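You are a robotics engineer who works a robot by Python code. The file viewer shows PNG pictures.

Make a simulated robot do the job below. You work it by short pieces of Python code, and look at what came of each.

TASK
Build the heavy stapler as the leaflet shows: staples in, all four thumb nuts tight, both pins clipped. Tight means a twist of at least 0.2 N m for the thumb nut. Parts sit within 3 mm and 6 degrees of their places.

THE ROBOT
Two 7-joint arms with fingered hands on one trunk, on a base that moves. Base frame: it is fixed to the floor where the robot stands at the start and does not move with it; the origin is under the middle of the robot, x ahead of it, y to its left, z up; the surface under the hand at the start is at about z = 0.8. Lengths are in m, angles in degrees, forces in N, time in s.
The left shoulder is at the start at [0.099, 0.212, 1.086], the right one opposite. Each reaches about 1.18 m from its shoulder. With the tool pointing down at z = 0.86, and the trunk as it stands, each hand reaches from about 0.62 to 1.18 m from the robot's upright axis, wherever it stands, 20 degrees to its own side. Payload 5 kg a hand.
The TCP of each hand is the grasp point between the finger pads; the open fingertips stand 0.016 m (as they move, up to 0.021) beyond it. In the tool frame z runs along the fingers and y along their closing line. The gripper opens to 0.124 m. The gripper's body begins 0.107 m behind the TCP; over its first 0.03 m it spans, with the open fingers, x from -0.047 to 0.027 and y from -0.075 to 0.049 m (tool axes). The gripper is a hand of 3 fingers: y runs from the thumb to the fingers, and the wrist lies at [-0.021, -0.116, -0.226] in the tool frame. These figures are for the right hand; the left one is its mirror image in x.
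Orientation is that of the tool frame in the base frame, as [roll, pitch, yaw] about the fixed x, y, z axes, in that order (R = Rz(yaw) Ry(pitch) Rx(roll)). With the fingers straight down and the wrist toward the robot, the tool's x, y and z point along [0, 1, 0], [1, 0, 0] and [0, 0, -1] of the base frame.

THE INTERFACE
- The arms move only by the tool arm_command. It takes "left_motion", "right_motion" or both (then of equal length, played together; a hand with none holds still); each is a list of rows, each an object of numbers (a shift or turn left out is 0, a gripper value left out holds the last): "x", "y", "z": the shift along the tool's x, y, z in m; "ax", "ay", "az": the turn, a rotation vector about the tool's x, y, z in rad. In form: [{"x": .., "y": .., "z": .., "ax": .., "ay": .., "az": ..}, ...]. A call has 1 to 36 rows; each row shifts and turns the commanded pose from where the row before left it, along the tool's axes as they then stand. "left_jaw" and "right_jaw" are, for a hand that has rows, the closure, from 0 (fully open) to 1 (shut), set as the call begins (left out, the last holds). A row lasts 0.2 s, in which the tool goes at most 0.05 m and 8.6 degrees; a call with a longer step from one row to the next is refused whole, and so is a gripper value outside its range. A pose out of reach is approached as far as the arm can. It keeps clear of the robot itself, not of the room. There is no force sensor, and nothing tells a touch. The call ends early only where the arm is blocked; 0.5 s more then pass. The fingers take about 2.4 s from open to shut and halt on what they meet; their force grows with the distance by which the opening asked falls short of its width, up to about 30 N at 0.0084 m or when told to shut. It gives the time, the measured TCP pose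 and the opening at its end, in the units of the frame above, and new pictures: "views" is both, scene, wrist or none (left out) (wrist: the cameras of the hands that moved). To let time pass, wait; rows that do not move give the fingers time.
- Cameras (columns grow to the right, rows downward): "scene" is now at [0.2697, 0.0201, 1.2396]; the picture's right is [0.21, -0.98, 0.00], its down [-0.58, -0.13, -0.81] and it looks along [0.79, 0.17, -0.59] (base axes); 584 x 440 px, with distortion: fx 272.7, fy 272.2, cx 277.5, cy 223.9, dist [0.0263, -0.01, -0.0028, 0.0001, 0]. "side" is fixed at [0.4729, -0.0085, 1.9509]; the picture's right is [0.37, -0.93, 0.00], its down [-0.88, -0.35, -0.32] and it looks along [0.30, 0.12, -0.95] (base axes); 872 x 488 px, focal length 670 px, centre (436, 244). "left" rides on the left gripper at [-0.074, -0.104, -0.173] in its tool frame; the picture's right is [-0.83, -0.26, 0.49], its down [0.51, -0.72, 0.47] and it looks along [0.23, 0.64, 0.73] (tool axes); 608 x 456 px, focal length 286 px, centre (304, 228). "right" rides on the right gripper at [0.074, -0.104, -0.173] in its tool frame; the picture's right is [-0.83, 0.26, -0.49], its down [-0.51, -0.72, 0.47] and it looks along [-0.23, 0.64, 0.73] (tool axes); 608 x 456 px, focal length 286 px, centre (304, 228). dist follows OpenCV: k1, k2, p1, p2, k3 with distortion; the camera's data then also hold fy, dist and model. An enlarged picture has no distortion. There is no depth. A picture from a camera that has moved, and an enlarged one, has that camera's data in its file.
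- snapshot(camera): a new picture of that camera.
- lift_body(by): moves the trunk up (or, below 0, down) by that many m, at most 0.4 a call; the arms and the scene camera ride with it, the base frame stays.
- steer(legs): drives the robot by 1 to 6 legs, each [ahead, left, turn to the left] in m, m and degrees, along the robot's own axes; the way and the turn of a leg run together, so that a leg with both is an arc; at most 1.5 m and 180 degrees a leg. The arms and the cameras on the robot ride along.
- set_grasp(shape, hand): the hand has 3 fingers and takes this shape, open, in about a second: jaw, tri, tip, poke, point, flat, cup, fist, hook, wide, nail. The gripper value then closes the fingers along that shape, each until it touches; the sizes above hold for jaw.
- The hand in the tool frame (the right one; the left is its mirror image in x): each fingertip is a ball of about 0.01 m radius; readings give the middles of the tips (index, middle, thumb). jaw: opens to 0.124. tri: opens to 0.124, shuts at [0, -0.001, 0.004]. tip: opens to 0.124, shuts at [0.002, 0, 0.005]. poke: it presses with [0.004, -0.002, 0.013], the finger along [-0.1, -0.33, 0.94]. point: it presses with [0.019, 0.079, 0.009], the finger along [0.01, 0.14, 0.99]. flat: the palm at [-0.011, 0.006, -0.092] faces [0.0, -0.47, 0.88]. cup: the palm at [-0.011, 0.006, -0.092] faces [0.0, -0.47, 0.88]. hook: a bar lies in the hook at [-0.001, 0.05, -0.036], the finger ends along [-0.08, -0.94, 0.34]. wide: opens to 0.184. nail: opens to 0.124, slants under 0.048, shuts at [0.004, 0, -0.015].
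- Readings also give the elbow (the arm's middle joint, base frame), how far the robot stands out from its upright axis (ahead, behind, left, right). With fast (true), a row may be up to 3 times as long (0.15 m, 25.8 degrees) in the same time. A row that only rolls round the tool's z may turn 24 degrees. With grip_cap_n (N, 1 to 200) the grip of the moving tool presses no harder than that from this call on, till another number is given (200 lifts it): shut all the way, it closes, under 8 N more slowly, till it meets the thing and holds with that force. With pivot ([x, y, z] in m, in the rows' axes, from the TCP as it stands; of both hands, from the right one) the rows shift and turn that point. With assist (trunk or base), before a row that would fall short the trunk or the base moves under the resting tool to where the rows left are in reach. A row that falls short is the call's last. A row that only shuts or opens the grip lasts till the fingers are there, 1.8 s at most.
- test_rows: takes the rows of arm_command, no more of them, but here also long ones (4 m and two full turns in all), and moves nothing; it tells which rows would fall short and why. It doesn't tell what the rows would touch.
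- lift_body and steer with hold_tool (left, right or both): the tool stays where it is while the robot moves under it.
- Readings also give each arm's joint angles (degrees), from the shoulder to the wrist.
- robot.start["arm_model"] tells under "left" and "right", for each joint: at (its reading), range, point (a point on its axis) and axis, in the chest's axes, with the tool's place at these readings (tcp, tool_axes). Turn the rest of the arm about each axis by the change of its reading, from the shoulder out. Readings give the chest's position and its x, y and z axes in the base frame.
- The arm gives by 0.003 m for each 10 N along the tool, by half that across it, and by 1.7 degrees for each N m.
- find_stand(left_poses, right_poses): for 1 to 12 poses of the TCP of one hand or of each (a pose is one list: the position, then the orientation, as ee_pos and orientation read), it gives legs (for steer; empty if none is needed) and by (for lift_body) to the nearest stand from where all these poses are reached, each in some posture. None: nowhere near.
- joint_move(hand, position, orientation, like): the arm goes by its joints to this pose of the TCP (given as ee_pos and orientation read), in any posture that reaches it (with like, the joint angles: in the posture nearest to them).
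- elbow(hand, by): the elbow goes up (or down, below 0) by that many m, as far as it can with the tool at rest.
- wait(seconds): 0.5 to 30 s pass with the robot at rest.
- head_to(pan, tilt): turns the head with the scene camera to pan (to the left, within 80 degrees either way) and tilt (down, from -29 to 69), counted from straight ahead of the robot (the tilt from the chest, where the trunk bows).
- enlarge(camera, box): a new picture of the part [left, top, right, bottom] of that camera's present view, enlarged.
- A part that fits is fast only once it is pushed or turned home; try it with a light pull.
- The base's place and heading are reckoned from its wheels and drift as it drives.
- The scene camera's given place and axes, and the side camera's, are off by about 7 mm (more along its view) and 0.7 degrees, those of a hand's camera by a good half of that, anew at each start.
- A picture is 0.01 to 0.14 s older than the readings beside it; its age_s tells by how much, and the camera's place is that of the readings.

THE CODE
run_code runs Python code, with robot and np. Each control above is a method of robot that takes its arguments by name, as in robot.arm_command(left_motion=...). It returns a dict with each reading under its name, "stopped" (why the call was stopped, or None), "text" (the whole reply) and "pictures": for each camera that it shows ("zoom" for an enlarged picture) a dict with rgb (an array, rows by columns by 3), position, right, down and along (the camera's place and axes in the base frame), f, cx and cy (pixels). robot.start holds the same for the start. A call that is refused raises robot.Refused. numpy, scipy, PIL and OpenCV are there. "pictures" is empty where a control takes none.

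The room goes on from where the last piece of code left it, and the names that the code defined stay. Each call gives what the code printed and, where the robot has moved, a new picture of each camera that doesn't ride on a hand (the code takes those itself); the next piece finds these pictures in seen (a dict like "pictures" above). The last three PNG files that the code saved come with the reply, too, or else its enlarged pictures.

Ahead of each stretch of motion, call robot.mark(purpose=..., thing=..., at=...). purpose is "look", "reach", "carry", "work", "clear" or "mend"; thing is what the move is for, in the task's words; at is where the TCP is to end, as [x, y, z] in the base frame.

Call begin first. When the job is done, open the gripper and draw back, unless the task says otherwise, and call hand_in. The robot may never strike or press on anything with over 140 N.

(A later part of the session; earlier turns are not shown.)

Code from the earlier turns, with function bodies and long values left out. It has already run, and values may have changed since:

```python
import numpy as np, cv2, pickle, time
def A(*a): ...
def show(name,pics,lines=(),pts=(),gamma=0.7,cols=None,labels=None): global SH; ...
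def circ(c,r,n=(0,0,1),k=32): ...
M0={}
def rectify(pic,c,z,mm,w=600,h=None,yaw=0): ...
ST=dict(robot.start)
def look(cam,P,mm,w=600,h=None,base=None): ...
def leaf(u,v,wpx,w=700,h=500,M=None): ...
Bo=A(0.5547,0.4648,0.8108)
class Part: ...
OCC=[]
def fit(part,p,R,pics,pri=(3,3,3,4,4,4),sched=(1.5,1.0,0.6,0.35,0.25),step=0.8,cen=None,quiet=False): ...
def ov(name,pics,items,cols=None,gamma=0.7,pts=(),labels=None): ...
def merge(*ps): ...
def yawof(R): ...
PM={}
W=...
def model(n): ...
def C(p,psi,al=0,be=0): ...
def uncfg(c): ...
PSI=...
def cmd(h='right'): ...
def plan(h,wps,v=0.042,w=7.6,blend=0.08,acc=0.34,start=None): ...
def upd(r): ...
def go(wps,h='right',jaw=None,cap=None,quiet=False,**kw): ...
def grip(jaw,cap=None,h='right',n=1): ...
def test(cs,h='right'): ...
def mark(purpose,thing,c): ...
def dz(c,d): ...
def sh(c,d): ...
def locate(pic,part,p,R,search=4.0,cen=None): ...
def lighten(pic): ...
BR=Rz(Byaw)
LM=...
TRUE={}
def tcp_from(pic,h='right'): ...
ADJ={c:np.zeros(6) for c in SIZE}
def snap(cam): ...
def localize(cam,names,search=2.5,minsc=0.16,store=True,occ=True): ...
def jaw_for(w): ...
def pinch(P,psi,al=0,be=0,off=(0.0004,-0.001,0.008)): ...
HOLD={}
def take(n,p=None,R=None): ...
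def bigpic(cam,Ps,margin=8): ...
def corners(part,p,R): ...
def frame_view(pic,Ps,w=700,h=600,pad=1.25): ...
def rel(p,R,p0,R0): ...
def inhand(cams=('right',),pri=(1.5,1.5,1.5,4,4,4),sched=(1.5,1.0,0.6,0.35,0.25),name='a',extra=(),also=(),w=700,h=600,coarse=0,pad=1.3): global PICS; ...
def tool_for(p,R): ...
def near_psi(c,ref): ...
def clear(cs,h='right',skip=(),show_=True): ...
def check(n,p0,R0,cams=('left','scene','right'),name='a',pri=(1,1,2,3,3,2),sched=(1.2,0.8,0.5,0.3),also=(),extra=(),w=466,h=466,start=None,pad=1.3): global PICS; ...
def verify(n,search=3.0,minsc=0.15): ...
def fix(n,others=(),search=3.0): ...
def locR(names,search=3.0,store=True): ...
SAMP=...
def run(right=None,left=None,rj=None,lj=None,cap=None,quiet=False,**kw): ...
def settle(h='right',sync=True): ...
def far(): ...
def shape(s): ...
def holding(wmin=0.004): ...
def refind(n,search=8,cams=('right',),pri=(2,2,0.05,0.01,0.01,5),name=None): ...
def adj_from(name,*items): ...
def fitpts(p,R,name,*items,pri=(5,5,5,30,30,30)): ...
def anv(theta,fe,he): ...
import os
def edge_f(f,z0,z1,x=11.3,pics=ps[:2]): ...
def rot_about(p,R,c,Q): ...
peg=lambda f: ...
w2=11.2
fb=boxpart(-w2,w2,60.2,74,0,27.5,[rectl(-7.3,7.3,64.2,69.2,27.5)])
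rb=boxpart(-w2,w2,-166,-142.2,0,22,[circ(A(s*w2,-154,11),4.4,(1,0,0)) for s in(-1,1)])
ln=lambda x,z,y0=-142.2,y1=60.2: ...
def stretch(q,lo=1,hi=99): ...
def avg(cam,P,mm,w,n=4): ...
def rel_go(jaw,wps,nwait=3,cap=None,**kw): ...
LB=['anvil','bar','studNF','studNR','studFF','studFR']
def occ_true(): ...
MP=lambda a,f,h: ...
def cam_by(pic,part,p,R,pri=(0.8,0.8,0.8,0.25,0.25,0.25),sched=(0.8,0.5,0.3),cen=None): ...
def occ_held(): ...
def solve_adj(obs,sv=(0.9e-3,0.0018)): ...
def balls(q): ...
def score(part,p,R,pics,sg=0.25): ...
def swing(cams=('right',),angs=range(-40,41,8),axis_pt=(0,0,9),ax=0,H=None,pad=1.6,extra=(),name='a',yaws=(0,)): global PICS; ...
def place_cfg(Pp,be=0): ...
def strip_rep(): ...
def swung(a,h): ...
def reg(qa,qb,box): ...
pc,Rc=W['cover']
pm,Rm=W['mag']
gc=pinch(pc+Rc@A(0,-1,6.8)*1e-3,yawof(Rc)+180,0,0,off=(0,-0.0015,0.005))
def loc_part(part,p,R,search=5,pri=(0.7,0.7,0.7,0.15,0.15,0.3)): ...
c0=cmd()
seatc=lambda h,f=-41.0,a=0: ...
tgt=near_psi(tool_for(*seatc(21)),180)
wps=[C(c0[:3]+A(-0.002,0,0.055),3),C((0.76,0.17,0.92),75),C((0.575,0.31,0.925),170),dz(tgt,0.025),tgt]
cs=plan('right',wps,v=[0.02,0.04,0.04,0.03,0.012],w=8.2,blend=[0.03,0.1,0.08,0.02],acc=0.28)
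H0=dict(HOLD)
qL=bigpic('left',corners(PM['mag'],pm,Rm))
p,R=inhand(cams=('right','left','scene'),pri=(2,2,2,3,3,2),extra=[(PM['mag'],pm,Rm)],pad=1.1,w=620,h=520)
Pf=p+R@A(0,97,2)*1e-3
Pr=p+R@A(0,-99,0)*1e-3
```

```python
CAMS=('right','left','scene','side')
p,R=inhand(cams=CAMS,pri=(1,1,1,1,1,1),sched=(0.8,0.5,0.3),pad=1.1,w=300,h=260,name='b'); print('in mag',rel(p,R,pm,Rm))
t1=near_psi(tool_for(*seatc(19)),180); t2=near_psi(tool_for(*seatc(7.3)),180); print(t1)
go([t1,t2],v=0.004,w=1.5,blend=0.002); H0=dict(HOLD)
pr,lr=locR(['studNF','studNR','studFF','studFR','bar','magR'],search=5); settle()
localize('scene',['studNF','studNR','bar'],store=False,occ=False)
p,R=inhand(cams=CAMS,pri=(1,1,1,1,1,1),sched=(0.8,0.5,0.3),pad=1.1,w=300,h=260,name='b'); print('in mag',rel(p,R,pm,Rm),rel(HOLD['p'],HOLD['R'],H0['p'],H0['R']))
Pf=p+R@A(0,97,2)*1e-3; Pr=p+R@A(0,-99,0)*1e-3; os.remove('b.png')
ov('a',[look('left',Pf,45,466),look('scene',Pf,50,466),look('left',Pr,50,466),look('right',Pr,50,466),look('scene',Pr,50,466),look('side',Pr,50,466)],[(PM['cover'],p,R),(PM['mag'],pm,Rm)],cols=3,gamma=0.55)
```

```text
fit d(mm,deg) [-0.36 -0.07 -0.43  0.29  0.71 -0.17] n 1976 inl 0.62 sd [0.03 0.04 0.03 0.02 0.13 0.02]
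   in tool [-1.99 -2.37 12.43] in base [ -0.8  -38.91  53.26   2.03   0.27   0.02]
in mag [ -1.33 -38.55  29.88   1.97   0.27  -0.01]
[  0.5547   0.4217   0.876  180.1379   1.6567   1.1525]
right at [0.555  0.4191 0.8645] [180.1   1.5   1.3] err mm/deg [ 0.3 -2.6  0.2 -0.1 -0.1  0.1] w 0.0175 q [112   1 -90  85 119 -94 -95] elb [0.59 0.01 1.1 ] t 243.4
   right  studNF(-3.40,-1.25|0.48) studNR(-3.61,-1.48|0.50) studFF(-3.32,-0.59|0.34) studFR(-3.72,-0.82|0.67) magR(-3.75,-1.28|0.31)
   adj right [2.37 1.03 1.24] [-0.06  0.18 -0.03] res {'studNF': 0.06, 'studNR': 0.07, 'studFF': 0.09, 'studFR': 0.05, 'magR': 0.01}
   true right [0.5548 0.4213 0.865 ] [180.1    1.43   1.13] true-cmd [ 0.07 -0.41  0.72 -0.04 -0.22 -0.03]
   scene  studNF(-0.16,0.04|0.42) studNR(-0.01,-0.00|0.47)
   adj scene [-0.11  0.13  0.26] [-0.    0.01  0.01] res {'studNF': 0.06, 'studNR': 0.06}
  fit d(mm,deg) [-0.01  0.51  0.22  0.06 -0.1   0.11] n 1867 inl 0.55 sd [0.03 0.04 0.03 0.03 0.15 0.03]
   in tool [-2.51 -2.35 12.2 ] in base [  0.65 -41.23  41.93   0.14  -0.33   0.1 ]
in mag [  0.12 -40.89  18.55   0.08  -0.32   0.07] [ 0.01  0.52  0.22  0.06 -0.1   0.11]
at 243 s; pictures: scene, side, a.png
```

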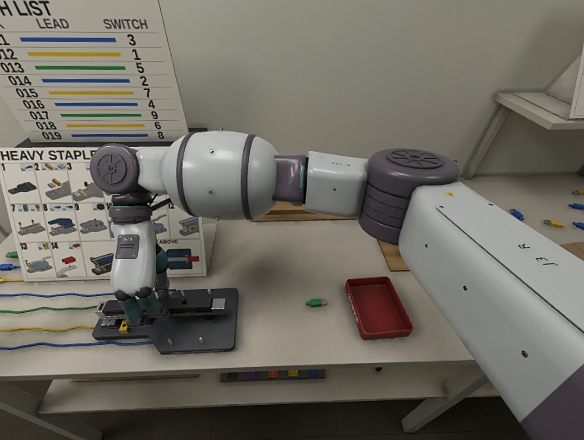

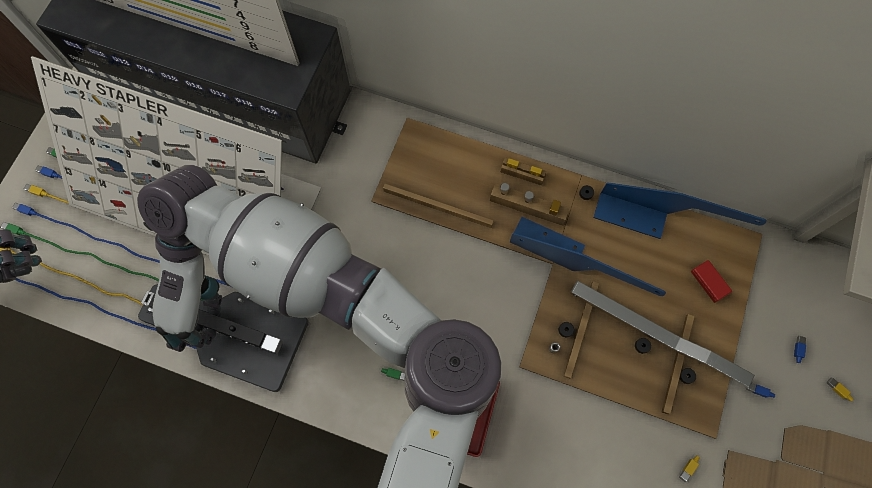

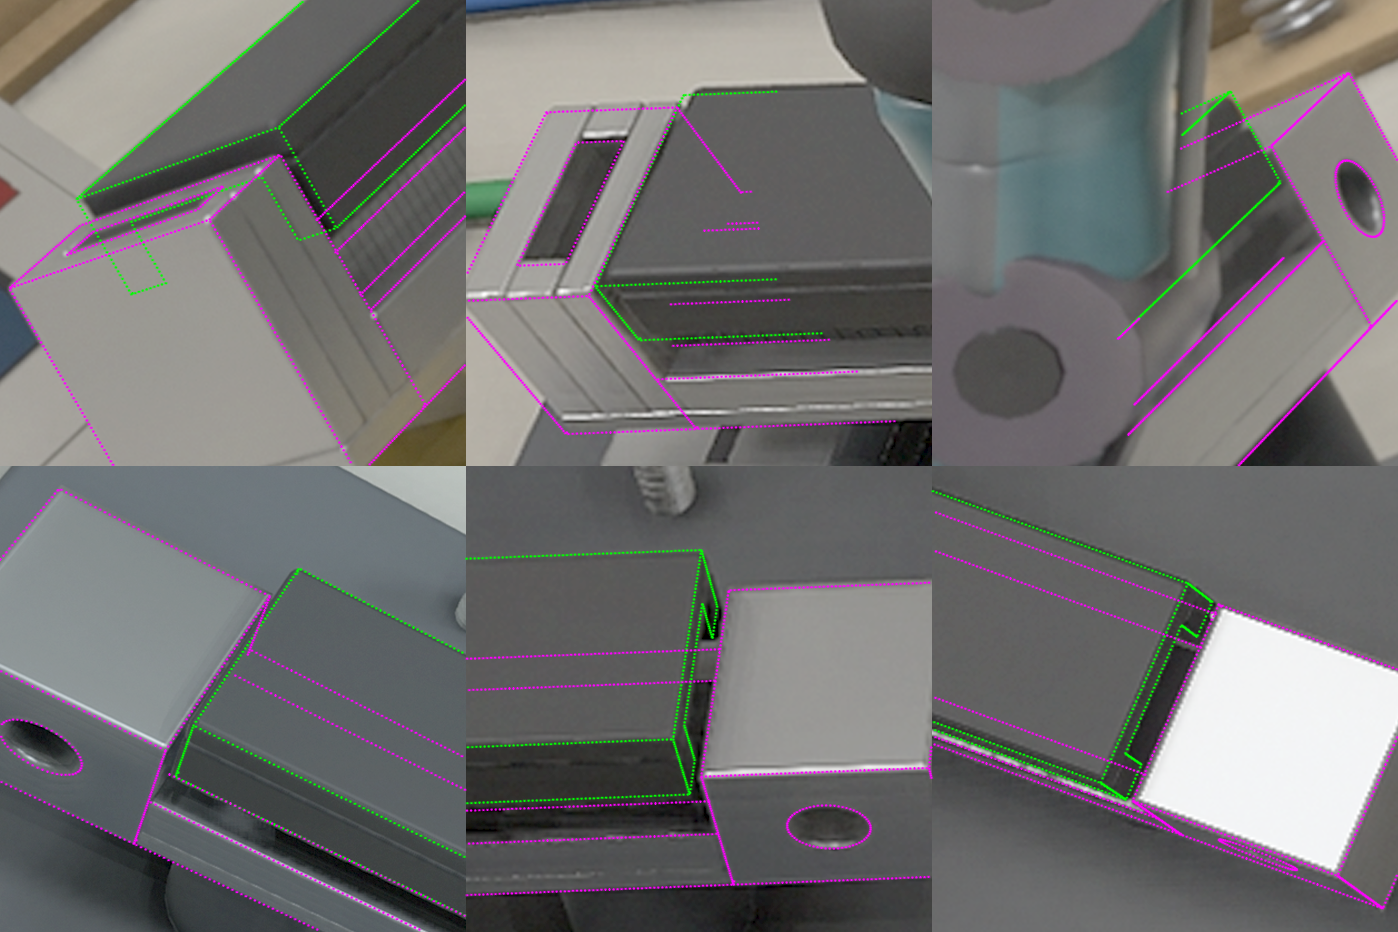

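```python
c=cmd(); t=sh(c,Rm@A(-0.1,0,-8.0)*1e-3); go([t],v=0.003); H0=dict(HOLD)
pr,lr=locR(['studNF','studNR','studFF','studFR','bar','magR'],search=5); settle(sync=False)
localize('scene',['studNF','studNR','bar'],store=False,occ=False)
p,R=inhand(cams=CAMS,pri=(1,1,1,1,1,1),sched=(0.8,0.5,0.3),pad=1.1,w=300,h=260,name='b'); print('in mag',rel(p,R,pm,Rm),rel(HOLD['p'],HOLD['R'],H0['p'],H0['R']))
Pf=p+R@A(0,90,2)*1e-3; Pr=p+R@A(0,-95,0)*1e-3; os.remove('b.png')
ov('a',[look('left',Pf,55,466),look('right',Pr,55,466),look('scene',Pr,55,466)],[(PM['cover'],p,R),(PM['mag'],pm,Rm)],cols=3,gamma=0.55)
```

```text
right at [0.5549 0.4192 0.8578] [180.1   1.5   1.2] err mm/deg [ 0.2 -2.1  0.8 -0.   0.1  0. ] w 0.0175 q [111   1 -90  84 118 -94 -96] elb [0.58 0.01 1.1 ] t 244.3
   right  studNF(-1.15,0.02|0.51) studNR(-1.56,-0.41|0.49) studFF(-1.25,1.05|0.38) studFR(-2.01,0.69|0.68) magR(-1.81,-0.11|0.31)
   adj right [ 0.45 -0.01  2.16] [-0.02  0.1  -0.02] res {'studNF': 0.05, 'studNR': 0.18, 'studFF': 0.14, 'studFR': 0.07, 'magR': 0.11}
   true right [0.5549 0.4212 0.8575] [180.1    1.46   1.12] true-cmd [ 0.27 -0.15  0.5   0.    0.03 -0.01]
   scene  studNF(-0.23,-0.01|0.43) studNR(-0.08,-0.03|0.43)
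   adj scene [-0.08  0.14  0.26] [-0.    0.02  0.  ] res {'studNF': 0.05, 'studNR': 0.06}
  fit d(mm,deg) [ 0.02 -0.22 -0.17 -0.42  0.62 -0.22] n 1844 inl 0.56 sd [0.03 0.05 0.03 0.03 0.15 0.03]
   in tool [-2.26 -2.35 12.42] in base [  0.79 -41.63  34.21  -0.25   0.34  -0.12]
in mag [  0.26 -41.3   10.83  -0.31   0.34  -0.15] [-0.02 -0.26 -0.22 -0.39  0.64 -0.22]
at 244 s; pictures: scene, side, a.png
```

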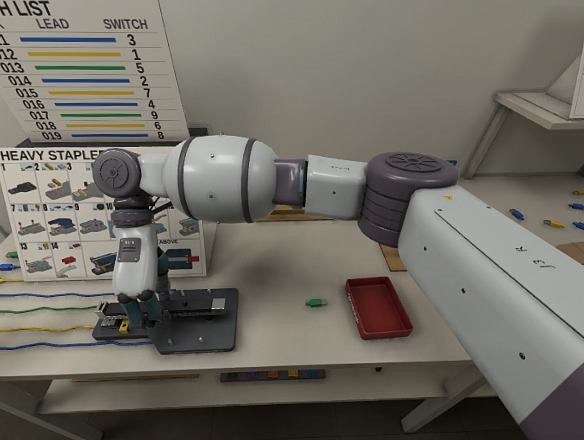

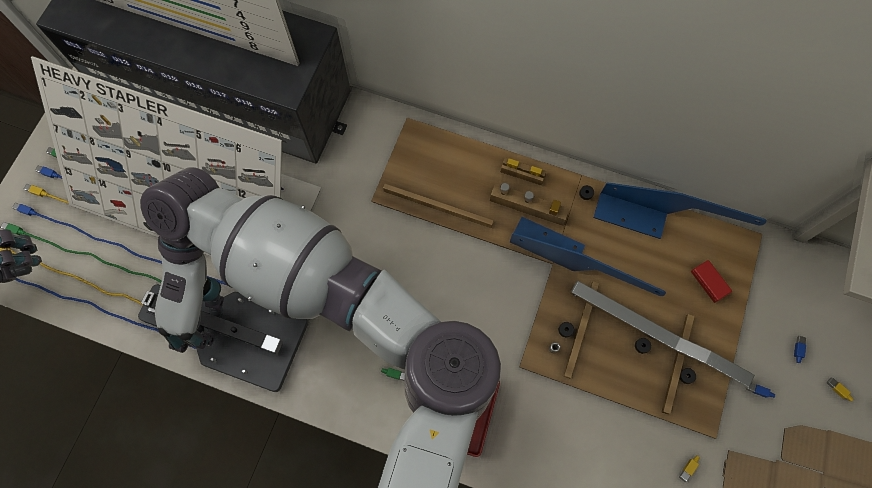

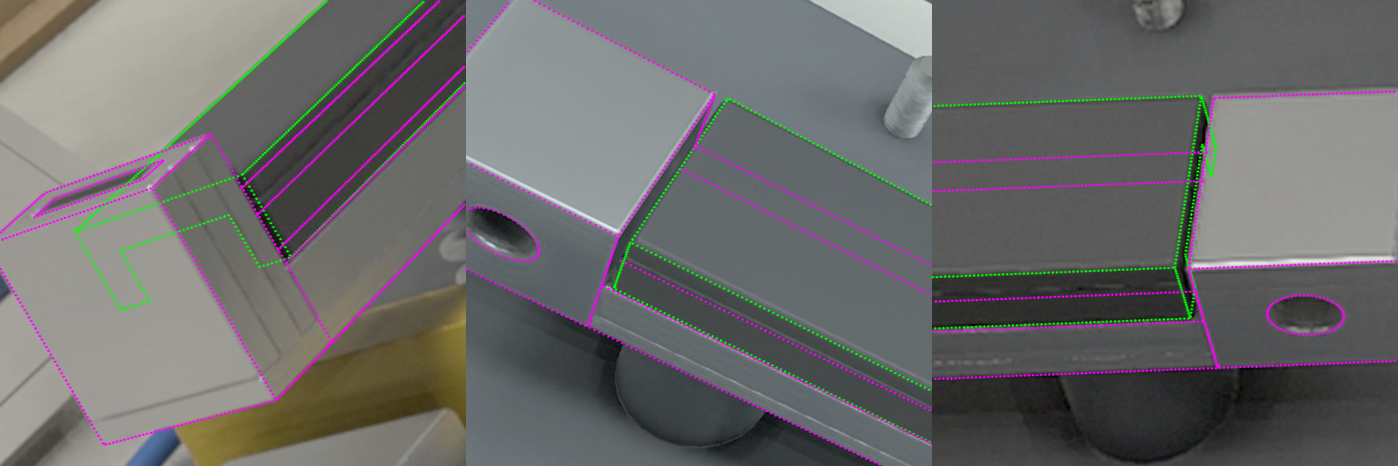

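```python
W['cover']=(p,R); OCC.clear()
ps,Rs=W['spring1']; refind('spring1',search=3,cams=('side',),pri=(1,1,0.05,0.01,0.01,0.01)); OCC.clear(); ps=W['spring1'][0]
ms=bigpic('side',[ps+A(a,b,0) for a in(-0.07,0.07) for b in(-0.07,0.07)])
qa=rectify(ms,ps,0.8112,140,700,700)
pd=A(0.967,-0.0475,0.8473); md=bigpic('side',[pd+A(a,b,0) for a in(-0.1,0.08) for b in(-0.09,0.09)]); qb=rectify(md,pd,0.8473,160,700,700)
show('a',[qa,qb],pts=[A(ps[0],ps[1],0.8112),pd])
show('b',[look('side',pd-A(0,0,0.012),55,466),M0['scene'].around(pd-A(0,0,0.012),55,466),look('left',pd-A(0,0,0.012),55,466),leaf(218,425,70,466,466),leaf(71,545,45,466,466),leaf(290,585,45,466,466)],cols=3,gamma=0.6)
```

```text
refind [-0.34 -0.63] 0.35
  fit d(mm,deg) [-0.09 -0.01 -0.   -0.    0.    0.  ] n 143 inl 0.52 sd [0.11 0.08 0.05 0.01 0.01 0.01]
    spring1 [ 0.7362 -0.1282  0.7989] 0.0
at 244 s; pictures: a.png, b.png
```

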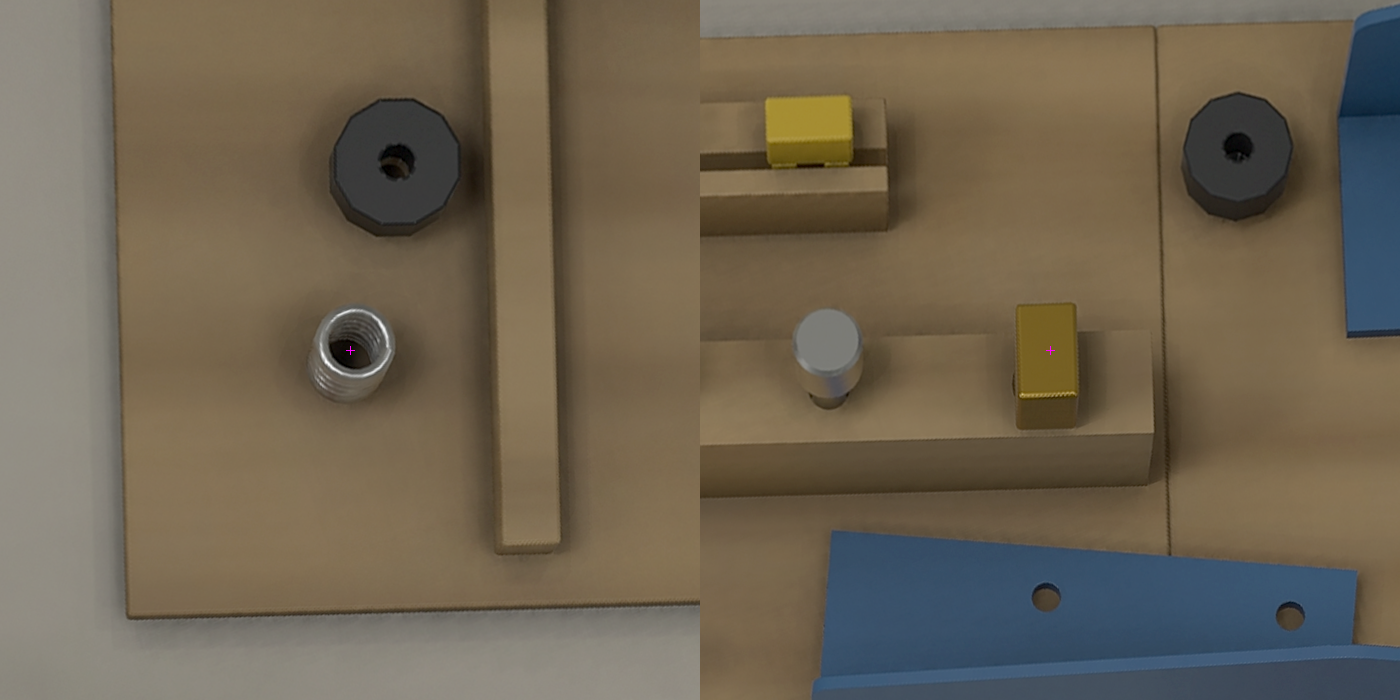

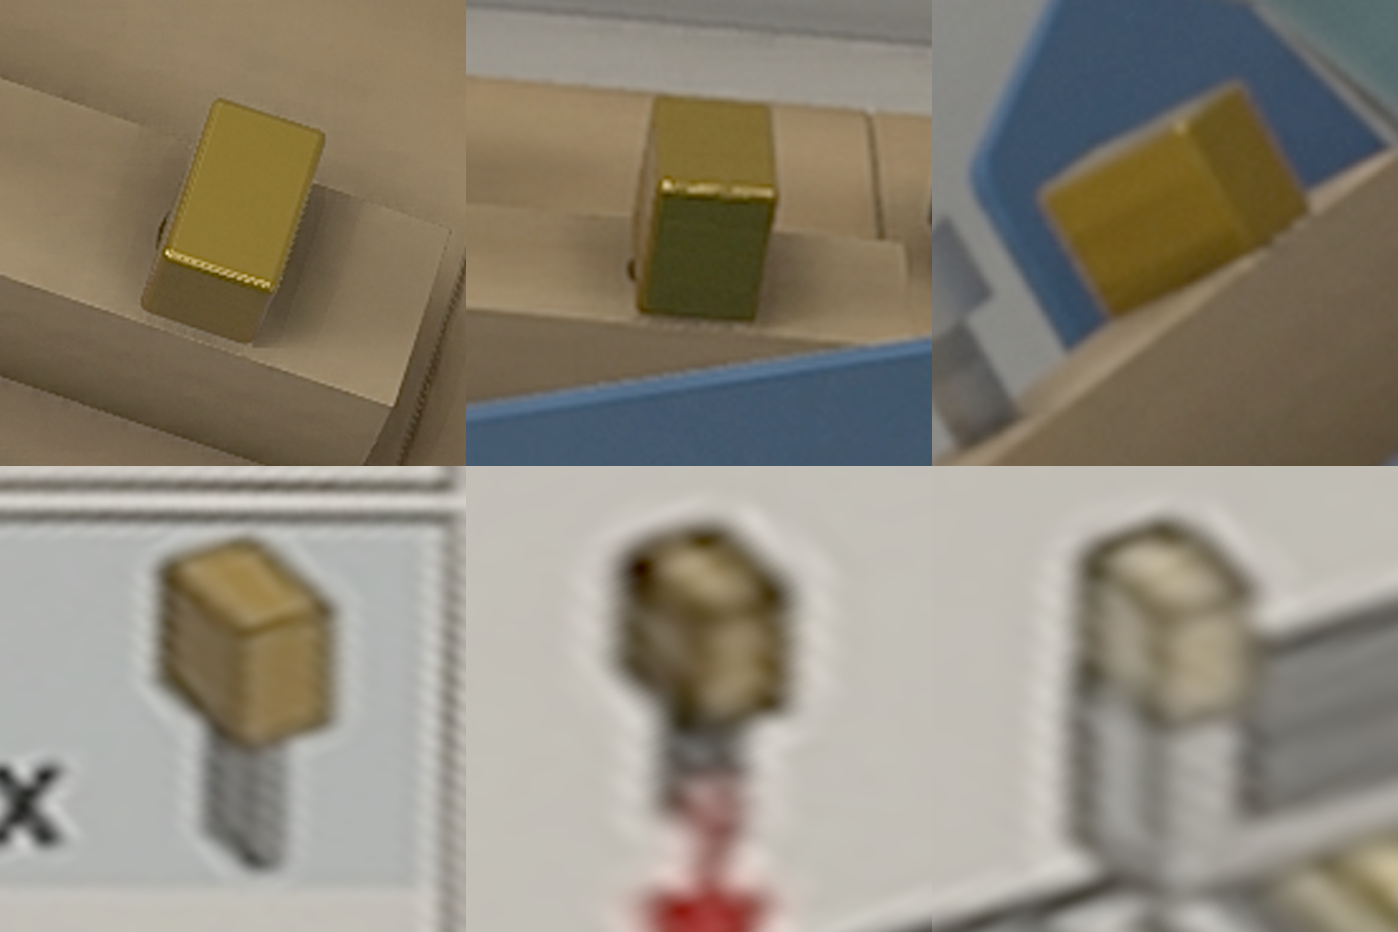

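```python
c0=cmd(); mark('clear','cover',dz(c0,0.05)); HOLD.clear()
run(right=[c0]*3,rj=jaw_for(0.034))
far(); c0=cmd(); W['spring1']=(A(ps[0],ps[1],0.7998),np.eye(3)); ps=W['spring1'][0]
gs=pinch(ps,128,0,0,off=(-0.0003,-0.0005,0.0232)); print(gs)
wps=[C(c0[:3]+A(0,-0.002,0.055),178),C((0.715,-0.08,0.895),133),dz(gs,0.034)]
cs=plan('right',wps,v=[0.022,0.045,0.02],blend=[0.025,0.04]); clear(cs+[gs])
k=4; run(right=cs[:k],quiet=True) if False else None
mark('reach','spring',gs); run(right=cs,rj=jaw_for(0.032)); print(ST['right_fingertips'])
LM['spring1']=(model('spring1'),*W['spring1'])
pr,lr=locR(['spring1','nutB','nutC'],search=5); settle(); occ_true()
ov('a',[look('right',ps+A(0,0,0.015),120,700),look('scene',ps+A(0,0,0.03),120,700)],[LM['spring1'],LM['nutB']])
OCC.clear(); localize('scene',LB[1:],store=False,occ=False); localize('side',LB[1:],store=False,occ=False)
area=corners(PM['mag'],pm,Rm); qs=[bigpic(c,area) for c in('side','scene')]
mag2=merge(fb,rb,Part([ln(-w2,0),ln(w2,0)],[(-w2,w2,-142.2,60.2,0,21.5)]))
W['mag']=fit(mag2,pm,Rm,qs,pri=(1,1,0.01,0.01,0.01,1),sched=(0.8,0.5,0.3),cen=(0,-50,5)); pm,Rm=W['mag']; print(rel(pm,Rm,Bo,BR))
LM['magF']=(LM['magF'][0],pm,Rm); LM['magR']=(LM['magR'][0],pm,Rm)
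W['cover']=fit(PM['cover'],*W['cover'],qs,pri=(1,1,1,1,0.01,1),sched=(0.8,0.5,0.3)); print(rel(*W['cover'],pm,Rm))
ov('b',[frame_view(q,area,1400,450,1.05) for q in qs],[(PM['cover'],*W['cover']),(mag2,pm,Rm)],cols=1)
```

```text
right at [0.5549 0.4192 0.8578] [180.    1.4   1.2] err mm/deg [ 0.2 -2.1  0.8 -0.1  0.   0. ] w 0.0342 q [111   1 -90  84 118 -94 -95] elb [0.58 0.01 1.1 ] t 246.1
[  0.7356  -0.128    0.823  128.       0.       0.    ]
   clear {'leaflet': (0.075, 'hand0', 0), 'table': (0.053, 'hand6', 20), 'tray': (0.055, 'hand6', 20)} q [ 108   54  -85   82  119  -90 -102] ikerr 0.0
right at [ 0.7358 -0.129   0.8589] [128.1  -0.1  -0.3] err mm/deg [ 0.2 -1.   1.9  0.1 -0.1 -0.3] w 0.0332 q [ 109   54  -84   83  120  -92 -101] elb [ 0.41 -0.38  1.12] t 250.6
[[0.0114, 0.0264, 0.0049], [-0.013, 0.0263, 0.0057], [0.0, -0.0279, 0.0037]]
   right  spring1(-2.25,-1.17|0.35) nutB(0.02,-0.83|0.46)
   adj right [0.77 1.23 1.27] [-0.04  0.08  0.16] res {'spring1': 1.24, 'nutB': 0.87}
   true right [ 0.7369 -0.1285  0.8584] [127.91  -0.03  -0.31] true-cmd [ 1.28 -0.47  1.4  -0.09 -0.03 -0.31]
   scene  bar(0.10,-0.29|0.27) studNF(-0.12,0.00|0.42) studNR(-0.04,-0.01|0.46) studFF(0.11,-0.32|0.46) studFR(0.05,-0.48|0.47)
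   adj scene [ 0.29 -0.22  0.77] [-0.05 -0.05 -0.03] res {'bar': 0.11, 'studNF': 0.16, 'studNR': 0.09, 'studFF': 0.07, 'studFR': 0.25}
   side  bar(-0.22,-0.18|0.41) studNF(-0.19,0.25|0.42) studNR(-0.09,0.29|0.48) studFF(0.07,-0.13|0.44) studFR(0.14,-0.10|0.53)
   adj side [-0.56  0.06  1.55] [ 0.01  0.   -0.05] res {'bar': 0.09, 'studNF': 0.21, 'studNR': 0.16, 'studFF': 0.1, 'studFR': 0.14}
  fit d(mm,deg) [ 0.02 -0.02  0.   -0.    0.   -0.05] n 1387 inl 0.60 sd [0.02 0.04 0.01 0.01 0.01 0.02]
[ 0.58 -0.34 23.42  0.06 -0.   -0.02]
  fit d(mm,deg) [ 0.28  0.05 -0.4   0.03  0.   -0.08] n 1804 inl 0.61 sd [0.03 0.07 0.07 0.06 0.01 0.03]
[  0.51 -41.24  10.43  -0.27   0.34  -0.18]
at 251 s; pictures: scene, side, a.png, b.png
```

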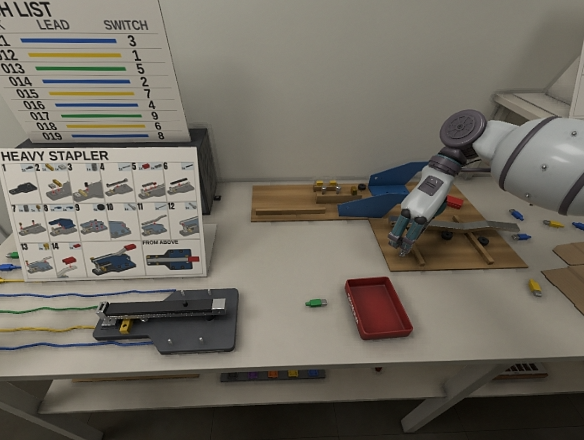

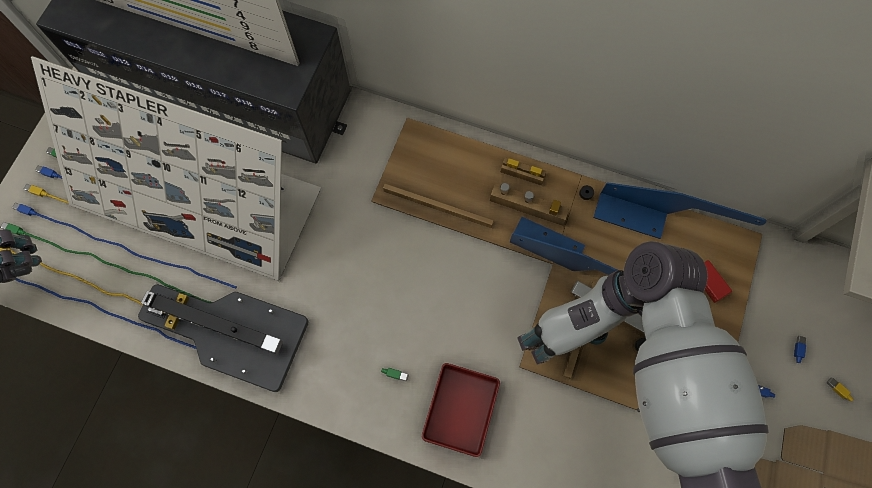

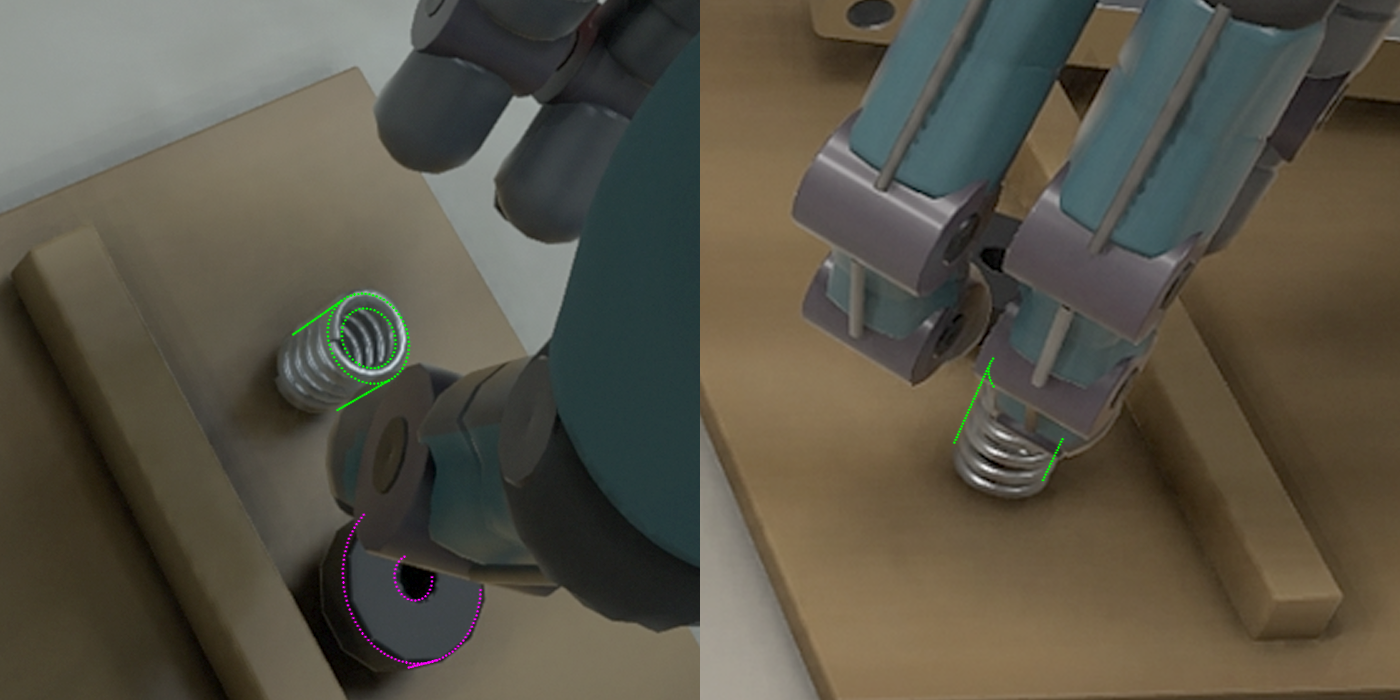

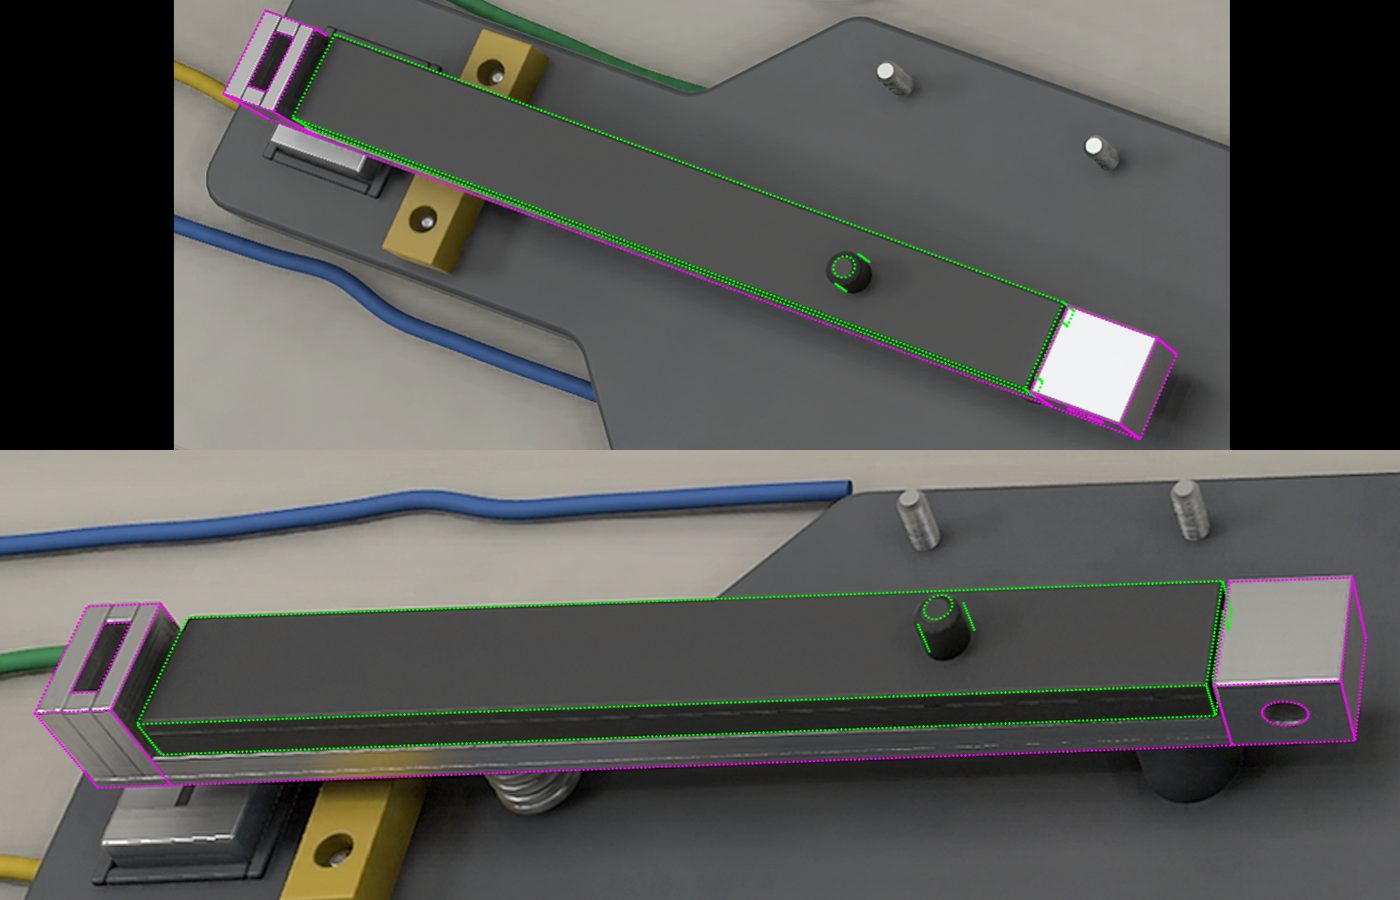

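```python
PM['spring']=Part([circ(A(0,0,22.9),7.65),circ(A(0,0,23.2),5.15)],[],[(A(0,0,0),7.7,1,22,A(0,0,1))])
OCC.clear(); qs=[look('side',ps+A(0,0,0.015),40,600)]; 
Pt=qa.src.atz(qa.src.proj(qa.plane(A(357,341),qa.P0,A(0,0,1))),0.8228); print(Pt); W['spring1']=(A(Pt[0],Pt[1],0.7998),np.eye(3)); ps=W['spring1'][0]; LM['spring1']=(PM['spring'],*W['spring1'])
SAMP.pop(); pr,lr=locR(['spring1','nutB','nutC'],search=5,store=False); settle(); occ_true()
ov('a',[look('right',ps+A(0.01,-0.005,0.015),80,700),look('scene',ps+A(0,0,0.01),50,700)],[LM['spring1'],LM['nutB']],pts=[A(ps[0],-0.1568,0.8112),A(ps[0]+0.02,-0.1564,0.8112)])
```

```text
[ 0.7353 -0.1284  0.8228]
   right  spring1(-2.14,-0.13|0.33) nutB(0.02,-0.82|0.46)
   adj right [ 0.83 -0.02 -1.15] [-0.03  0.09  0.2 ] res {'spring1': 1.24, 'nutB': 0.87}
   true right [ 0.7363 -0.1297  0.8608] [127.88  -0.01  -0.28] true-cmd [-0.55 -1.21  2.38 -0.03  0.02  0.03]
at 251 s; pictures: a.png
```

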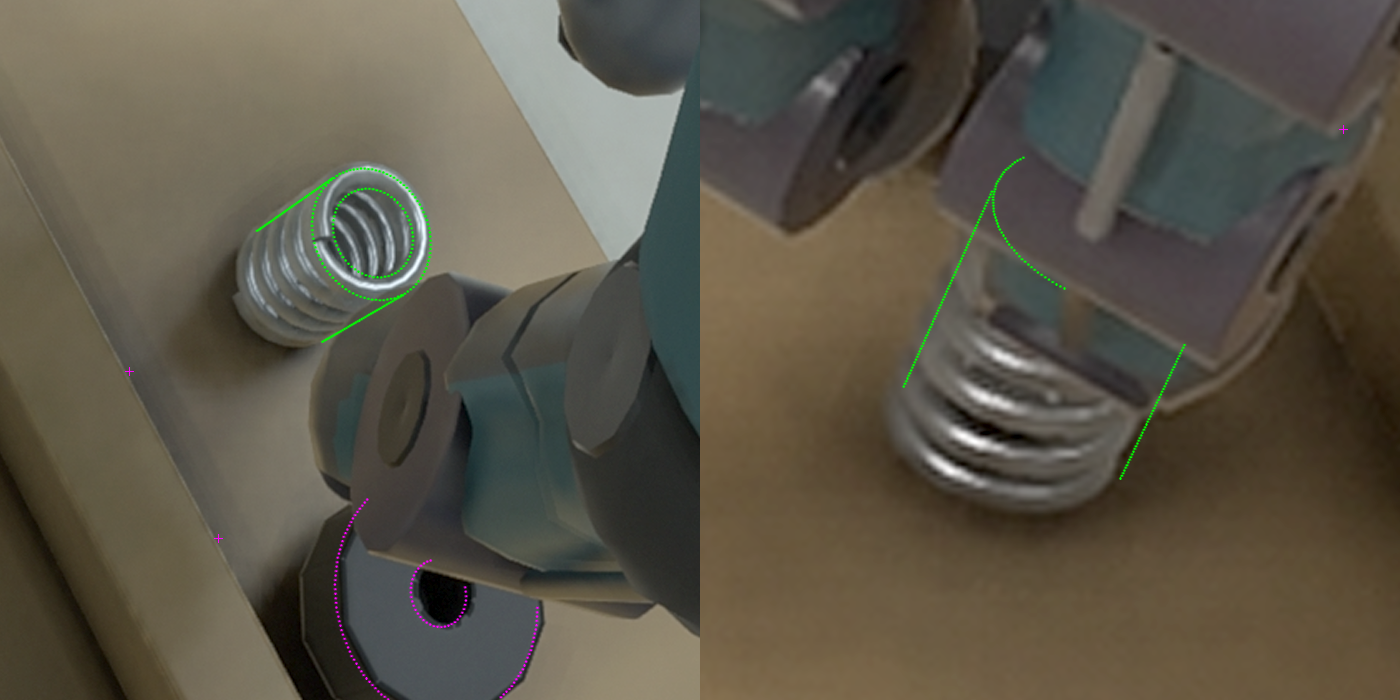

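```python
SAMP.pop(); pr,lr=locR(['spring1'],search=5,store=False); settle()
gs=pinch(ps,128,0,0,off=(-0.0004,-0.0012,0.0235))
go([dz(gs,0.024),gs],v=[0.005,0.006],blend=0.003,jaw=jaw_for(0.0205)); print(ST['right_fingertips'])
pr,lr=locR(['spring1'],search=5,store=False); settle(sync=False); tp,tR=TRUE['right']; print((ps-tp)@tR*1e3)
qa=look('right',ps+A(0.005,-0.005,0.015),70,700); adj=ADJ['right'].copy()
grip(1.0,cap=6); holding(0.002); ADJ['right']=adj; settle(sync=False); take('spring1')
p,R=inhand(cams=('right',),pri=(2,2,0.3,2,2,0.01),pad=2,name='b',coarse=4)
show('a',[qa,look('right',ps+A(0.005,-0.005,0.015),70,700)])
```

```text
right  spring1(-2.14,-0.13|0.32)
   adj right [1.74 0.11 0.04] [-0.01  0.08 -0.02] res {'spring1': 0.03}
   true right [ 0.7366 -0.1281  0.8604] [128.06  -0.04  -0.42] true-cmd [ 0.27  1.55 -0.35  0.18 -0.03 -0.13]
right at [ 0.7338 -0.1287  0.8208] [128.2  -0.1   0.6] err mm/deg [-0.5 -1.  -2.5  0.2 -0.1  0.6] w 0.0225 q [ 108   54  -85   82  119  -90 -102] elb [ 0.42 -0.38  1.11] t 252.7
[[0.0126, 0.0197, 0.0053], [-0.0122, 0.0207, 0.0047], [-0.0002, -0.022, 0.0031]]
   right  spring1(-0.04,-0.65|0.41)
   adj right [ 0.03  0.52 -0.1 ] [-0.03  0.    0.  ] res {'spring1': 0.01}
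   true right [ 0.7348 -0.1298  0.8213] [128.16  -0.24   0.31] true-cmd [ 0.49 -2.16 -2.03  0.16 -0.24  0.31]
[-1.4567  0.8892 21.4637]
right at [ 0.7337 -0.1289  0.8208] [128.2  -0.2   0.6] err mm/deg [-0.6 -1.2 -2.5  0.2 -0.2  0.6] w 0.0076 q [ 108   54  -85   82  119  -90 -102] elb [ 0.42 -0.38  1.11] t 254.0
   tips [[12.0, 11.6, 4.5], [-12.3, 11.8, 4.8], [-0.5, -15.5, 4.5]]
   true right [ 0.7347 -0.1299  0.8212] [128.17  -0.28   0.28] true-cmd [ 0.41 -2.29 -2.06  0.17 -0.28  0.28]
   coarse [-0.65 -2.29] 0.37
  fit d(mm,deg) [-0.07  0.29  0.   -0.1   0.56 -0.  ] n 59 inl 0.69 sd [0.22 0.38 0.3  1.43 1.15 0.01]
   in tool [-0.06  3.   21.02] in base [ 157.09 -598.44  -10.59   -0.09    0.56   -2.03]
at 254 s; pictures: scene, side, b.png, a.png
```

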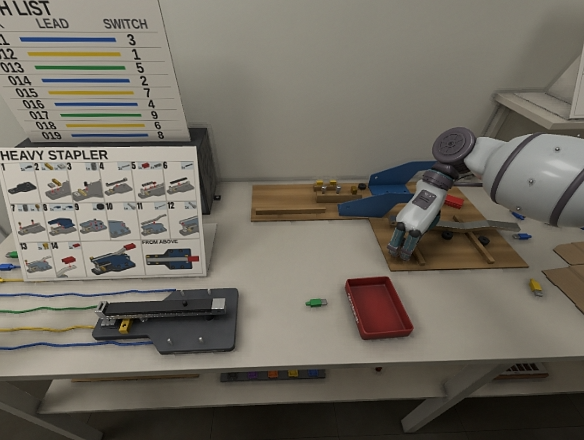

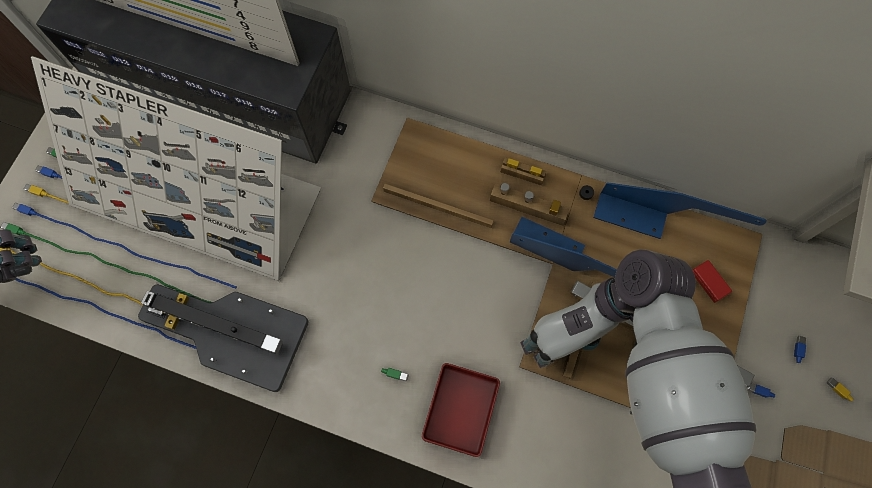

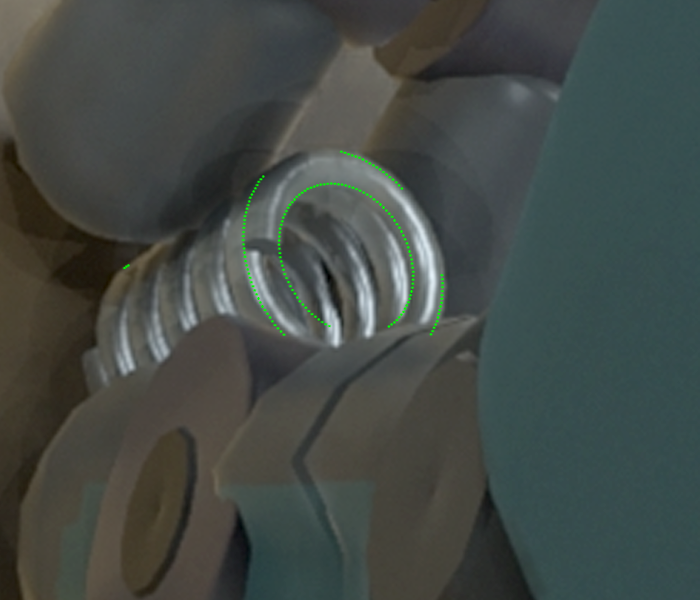

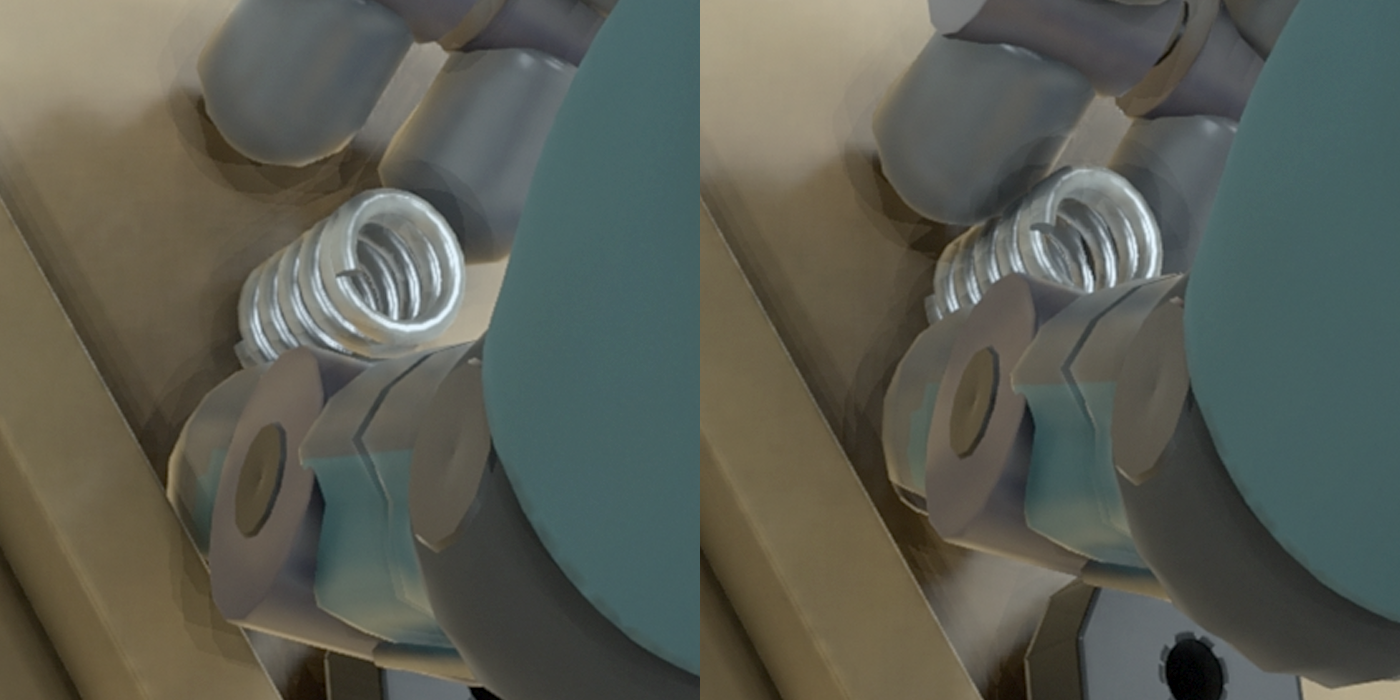

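```python
CP=lambda a,f,h: W['cover'][0]+W['cover'][1]@A(a,f,h)*1e-3
pegm=Part([circ(A(0,0,12),2.6)],[],[(A(0,0,0),4.4,0,10,A(0,0,1))])
OCC.clear(); qs=[look(c,CP(0,-49.5,17),36,600) for c in('side','scene')]
ppg,_=fit(pegm,CP(0,-49.5,11),BR,qs,pri=(1,1,0.3,0.01,0.01,0.01),sched=(0.8,0.5,0.3)); print((ppg-W['cover'][0])@W['cover'][1]*1e3); LM['cpeg']=(pegm,ppg,BR)
ov('b',qs,[LM['cpeg']],gamma=0.5)
far(); c0=cmd(); H0=dict(HOLD)
tgt=pinch(ppg+A(0,0,0.018),20,0,0,off=HOLD['p'])
wps=[C(c0[:3]+A(0,0.002,0.06),125),C((0.575,0.30,0.925),28),dz(tgt,0.02),tgt]
cs=plan('right',wps,v=[0.02,0.045,0.03,0.012],blend=[0.03,0.06,0.015]); clear(cs)
mark('carry','spring',dz(tgt,-0.017)); run(right=cs); holding(0.002); print(ST['right_fingertips'])
pr,lr=locR(['studNF','studNR','studFF','bar','magF','magR'],search=5); settle()
occ_held(); pl,ll=localize('left',['magF','magR','cpeg'],search=4.5,occ=False)
p,R=inhand(cams=('right','left'),pri=(1,1,1,3,3,0.01),sched=(1,0.6,0.35),also=[ppg+A(0.01,0.01,0),ppg-A(0.01,0.01,0)],extra=[LM['cpeg']]); print('rel peg',rel(p,R,ppg,BR))
```

```text
fit d(mm,deg) [-0.25  0.59 -0.02 -0.   -0.    0.  ] n 88 inl 0.84 sd [0.11 0.12 0.24 0.01 0.01 0.01]
[ -0.2327 -48.8988  10.9766]
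   clear {'table': (0.058, 'hand7', 0), 'tray': (0.056, 'hand6', 0)} q [115  16 -93 127  46 -91  91] ikerr 0.0
right at [0.5568 0.3728 0.8958] [20.3 -0.   0.1] err mm/deg [ 1.  -0.6  1.   0.3 -0.   0.1] w 0.0060 q [114  16 -91 128  45 -92  90] elb [ 0.58 -0.11  1.12] t 258.9
[[0.0124, 0.0111, 0.0052], [-0.0119, 0.0108, 0.0051], [0.0002, -0.0138, 0.0032]]
   right  studNF(0.38,0.14|0.49) studNR(0.50,0.10|0.53) studFF(0.53,-0.23|0.47) bar(0.40,-0.13|0.24) magF(0.26,-0.16|0.41)
   adj right [-0.36 -0.03  0.51] [-0.04 -0.04  0.02] res {'studNF': 0.1, 'studNR': 0.0, 'studFF': 0.11, 'bar': 0.06, 'magF': 0.02}
   true right [0.5553 0.3735 0.8958] [20.29 -0.06  0.05] true-cmd [-0.47  0.07  1.03  0.29 -0.06  0.05]
   left  magF(-1.90,0.67|0.41) magR(-2.53,0.90|0.27) cpeg(-2.14,1.35|0.30)
   adj left [ 0.87 -0.52 -0.67] [ 0.02  0.09 -0.  ] res {'magF': 0.05, 'magR': 0.12, 'cpeg': 0.41}
  fit d(mm,deg) [ 0.33 -0.18 -0.17 -1.82  1.25 -0.  ] n 108 inl 0.53 sd [0.17 0.2  0.12 0.9  0.83 0.01]
   in tool [-0.62  2.86 21.27] in base [   0.28  -90.91   63.74   -1.82   -0.68 -109.9 ]
rel peg [  -0.45   -0.46   18.78   -1.82   -0.68 -109.9 ]
at 259 s; pictures: scene, side, b.png, a.png
```

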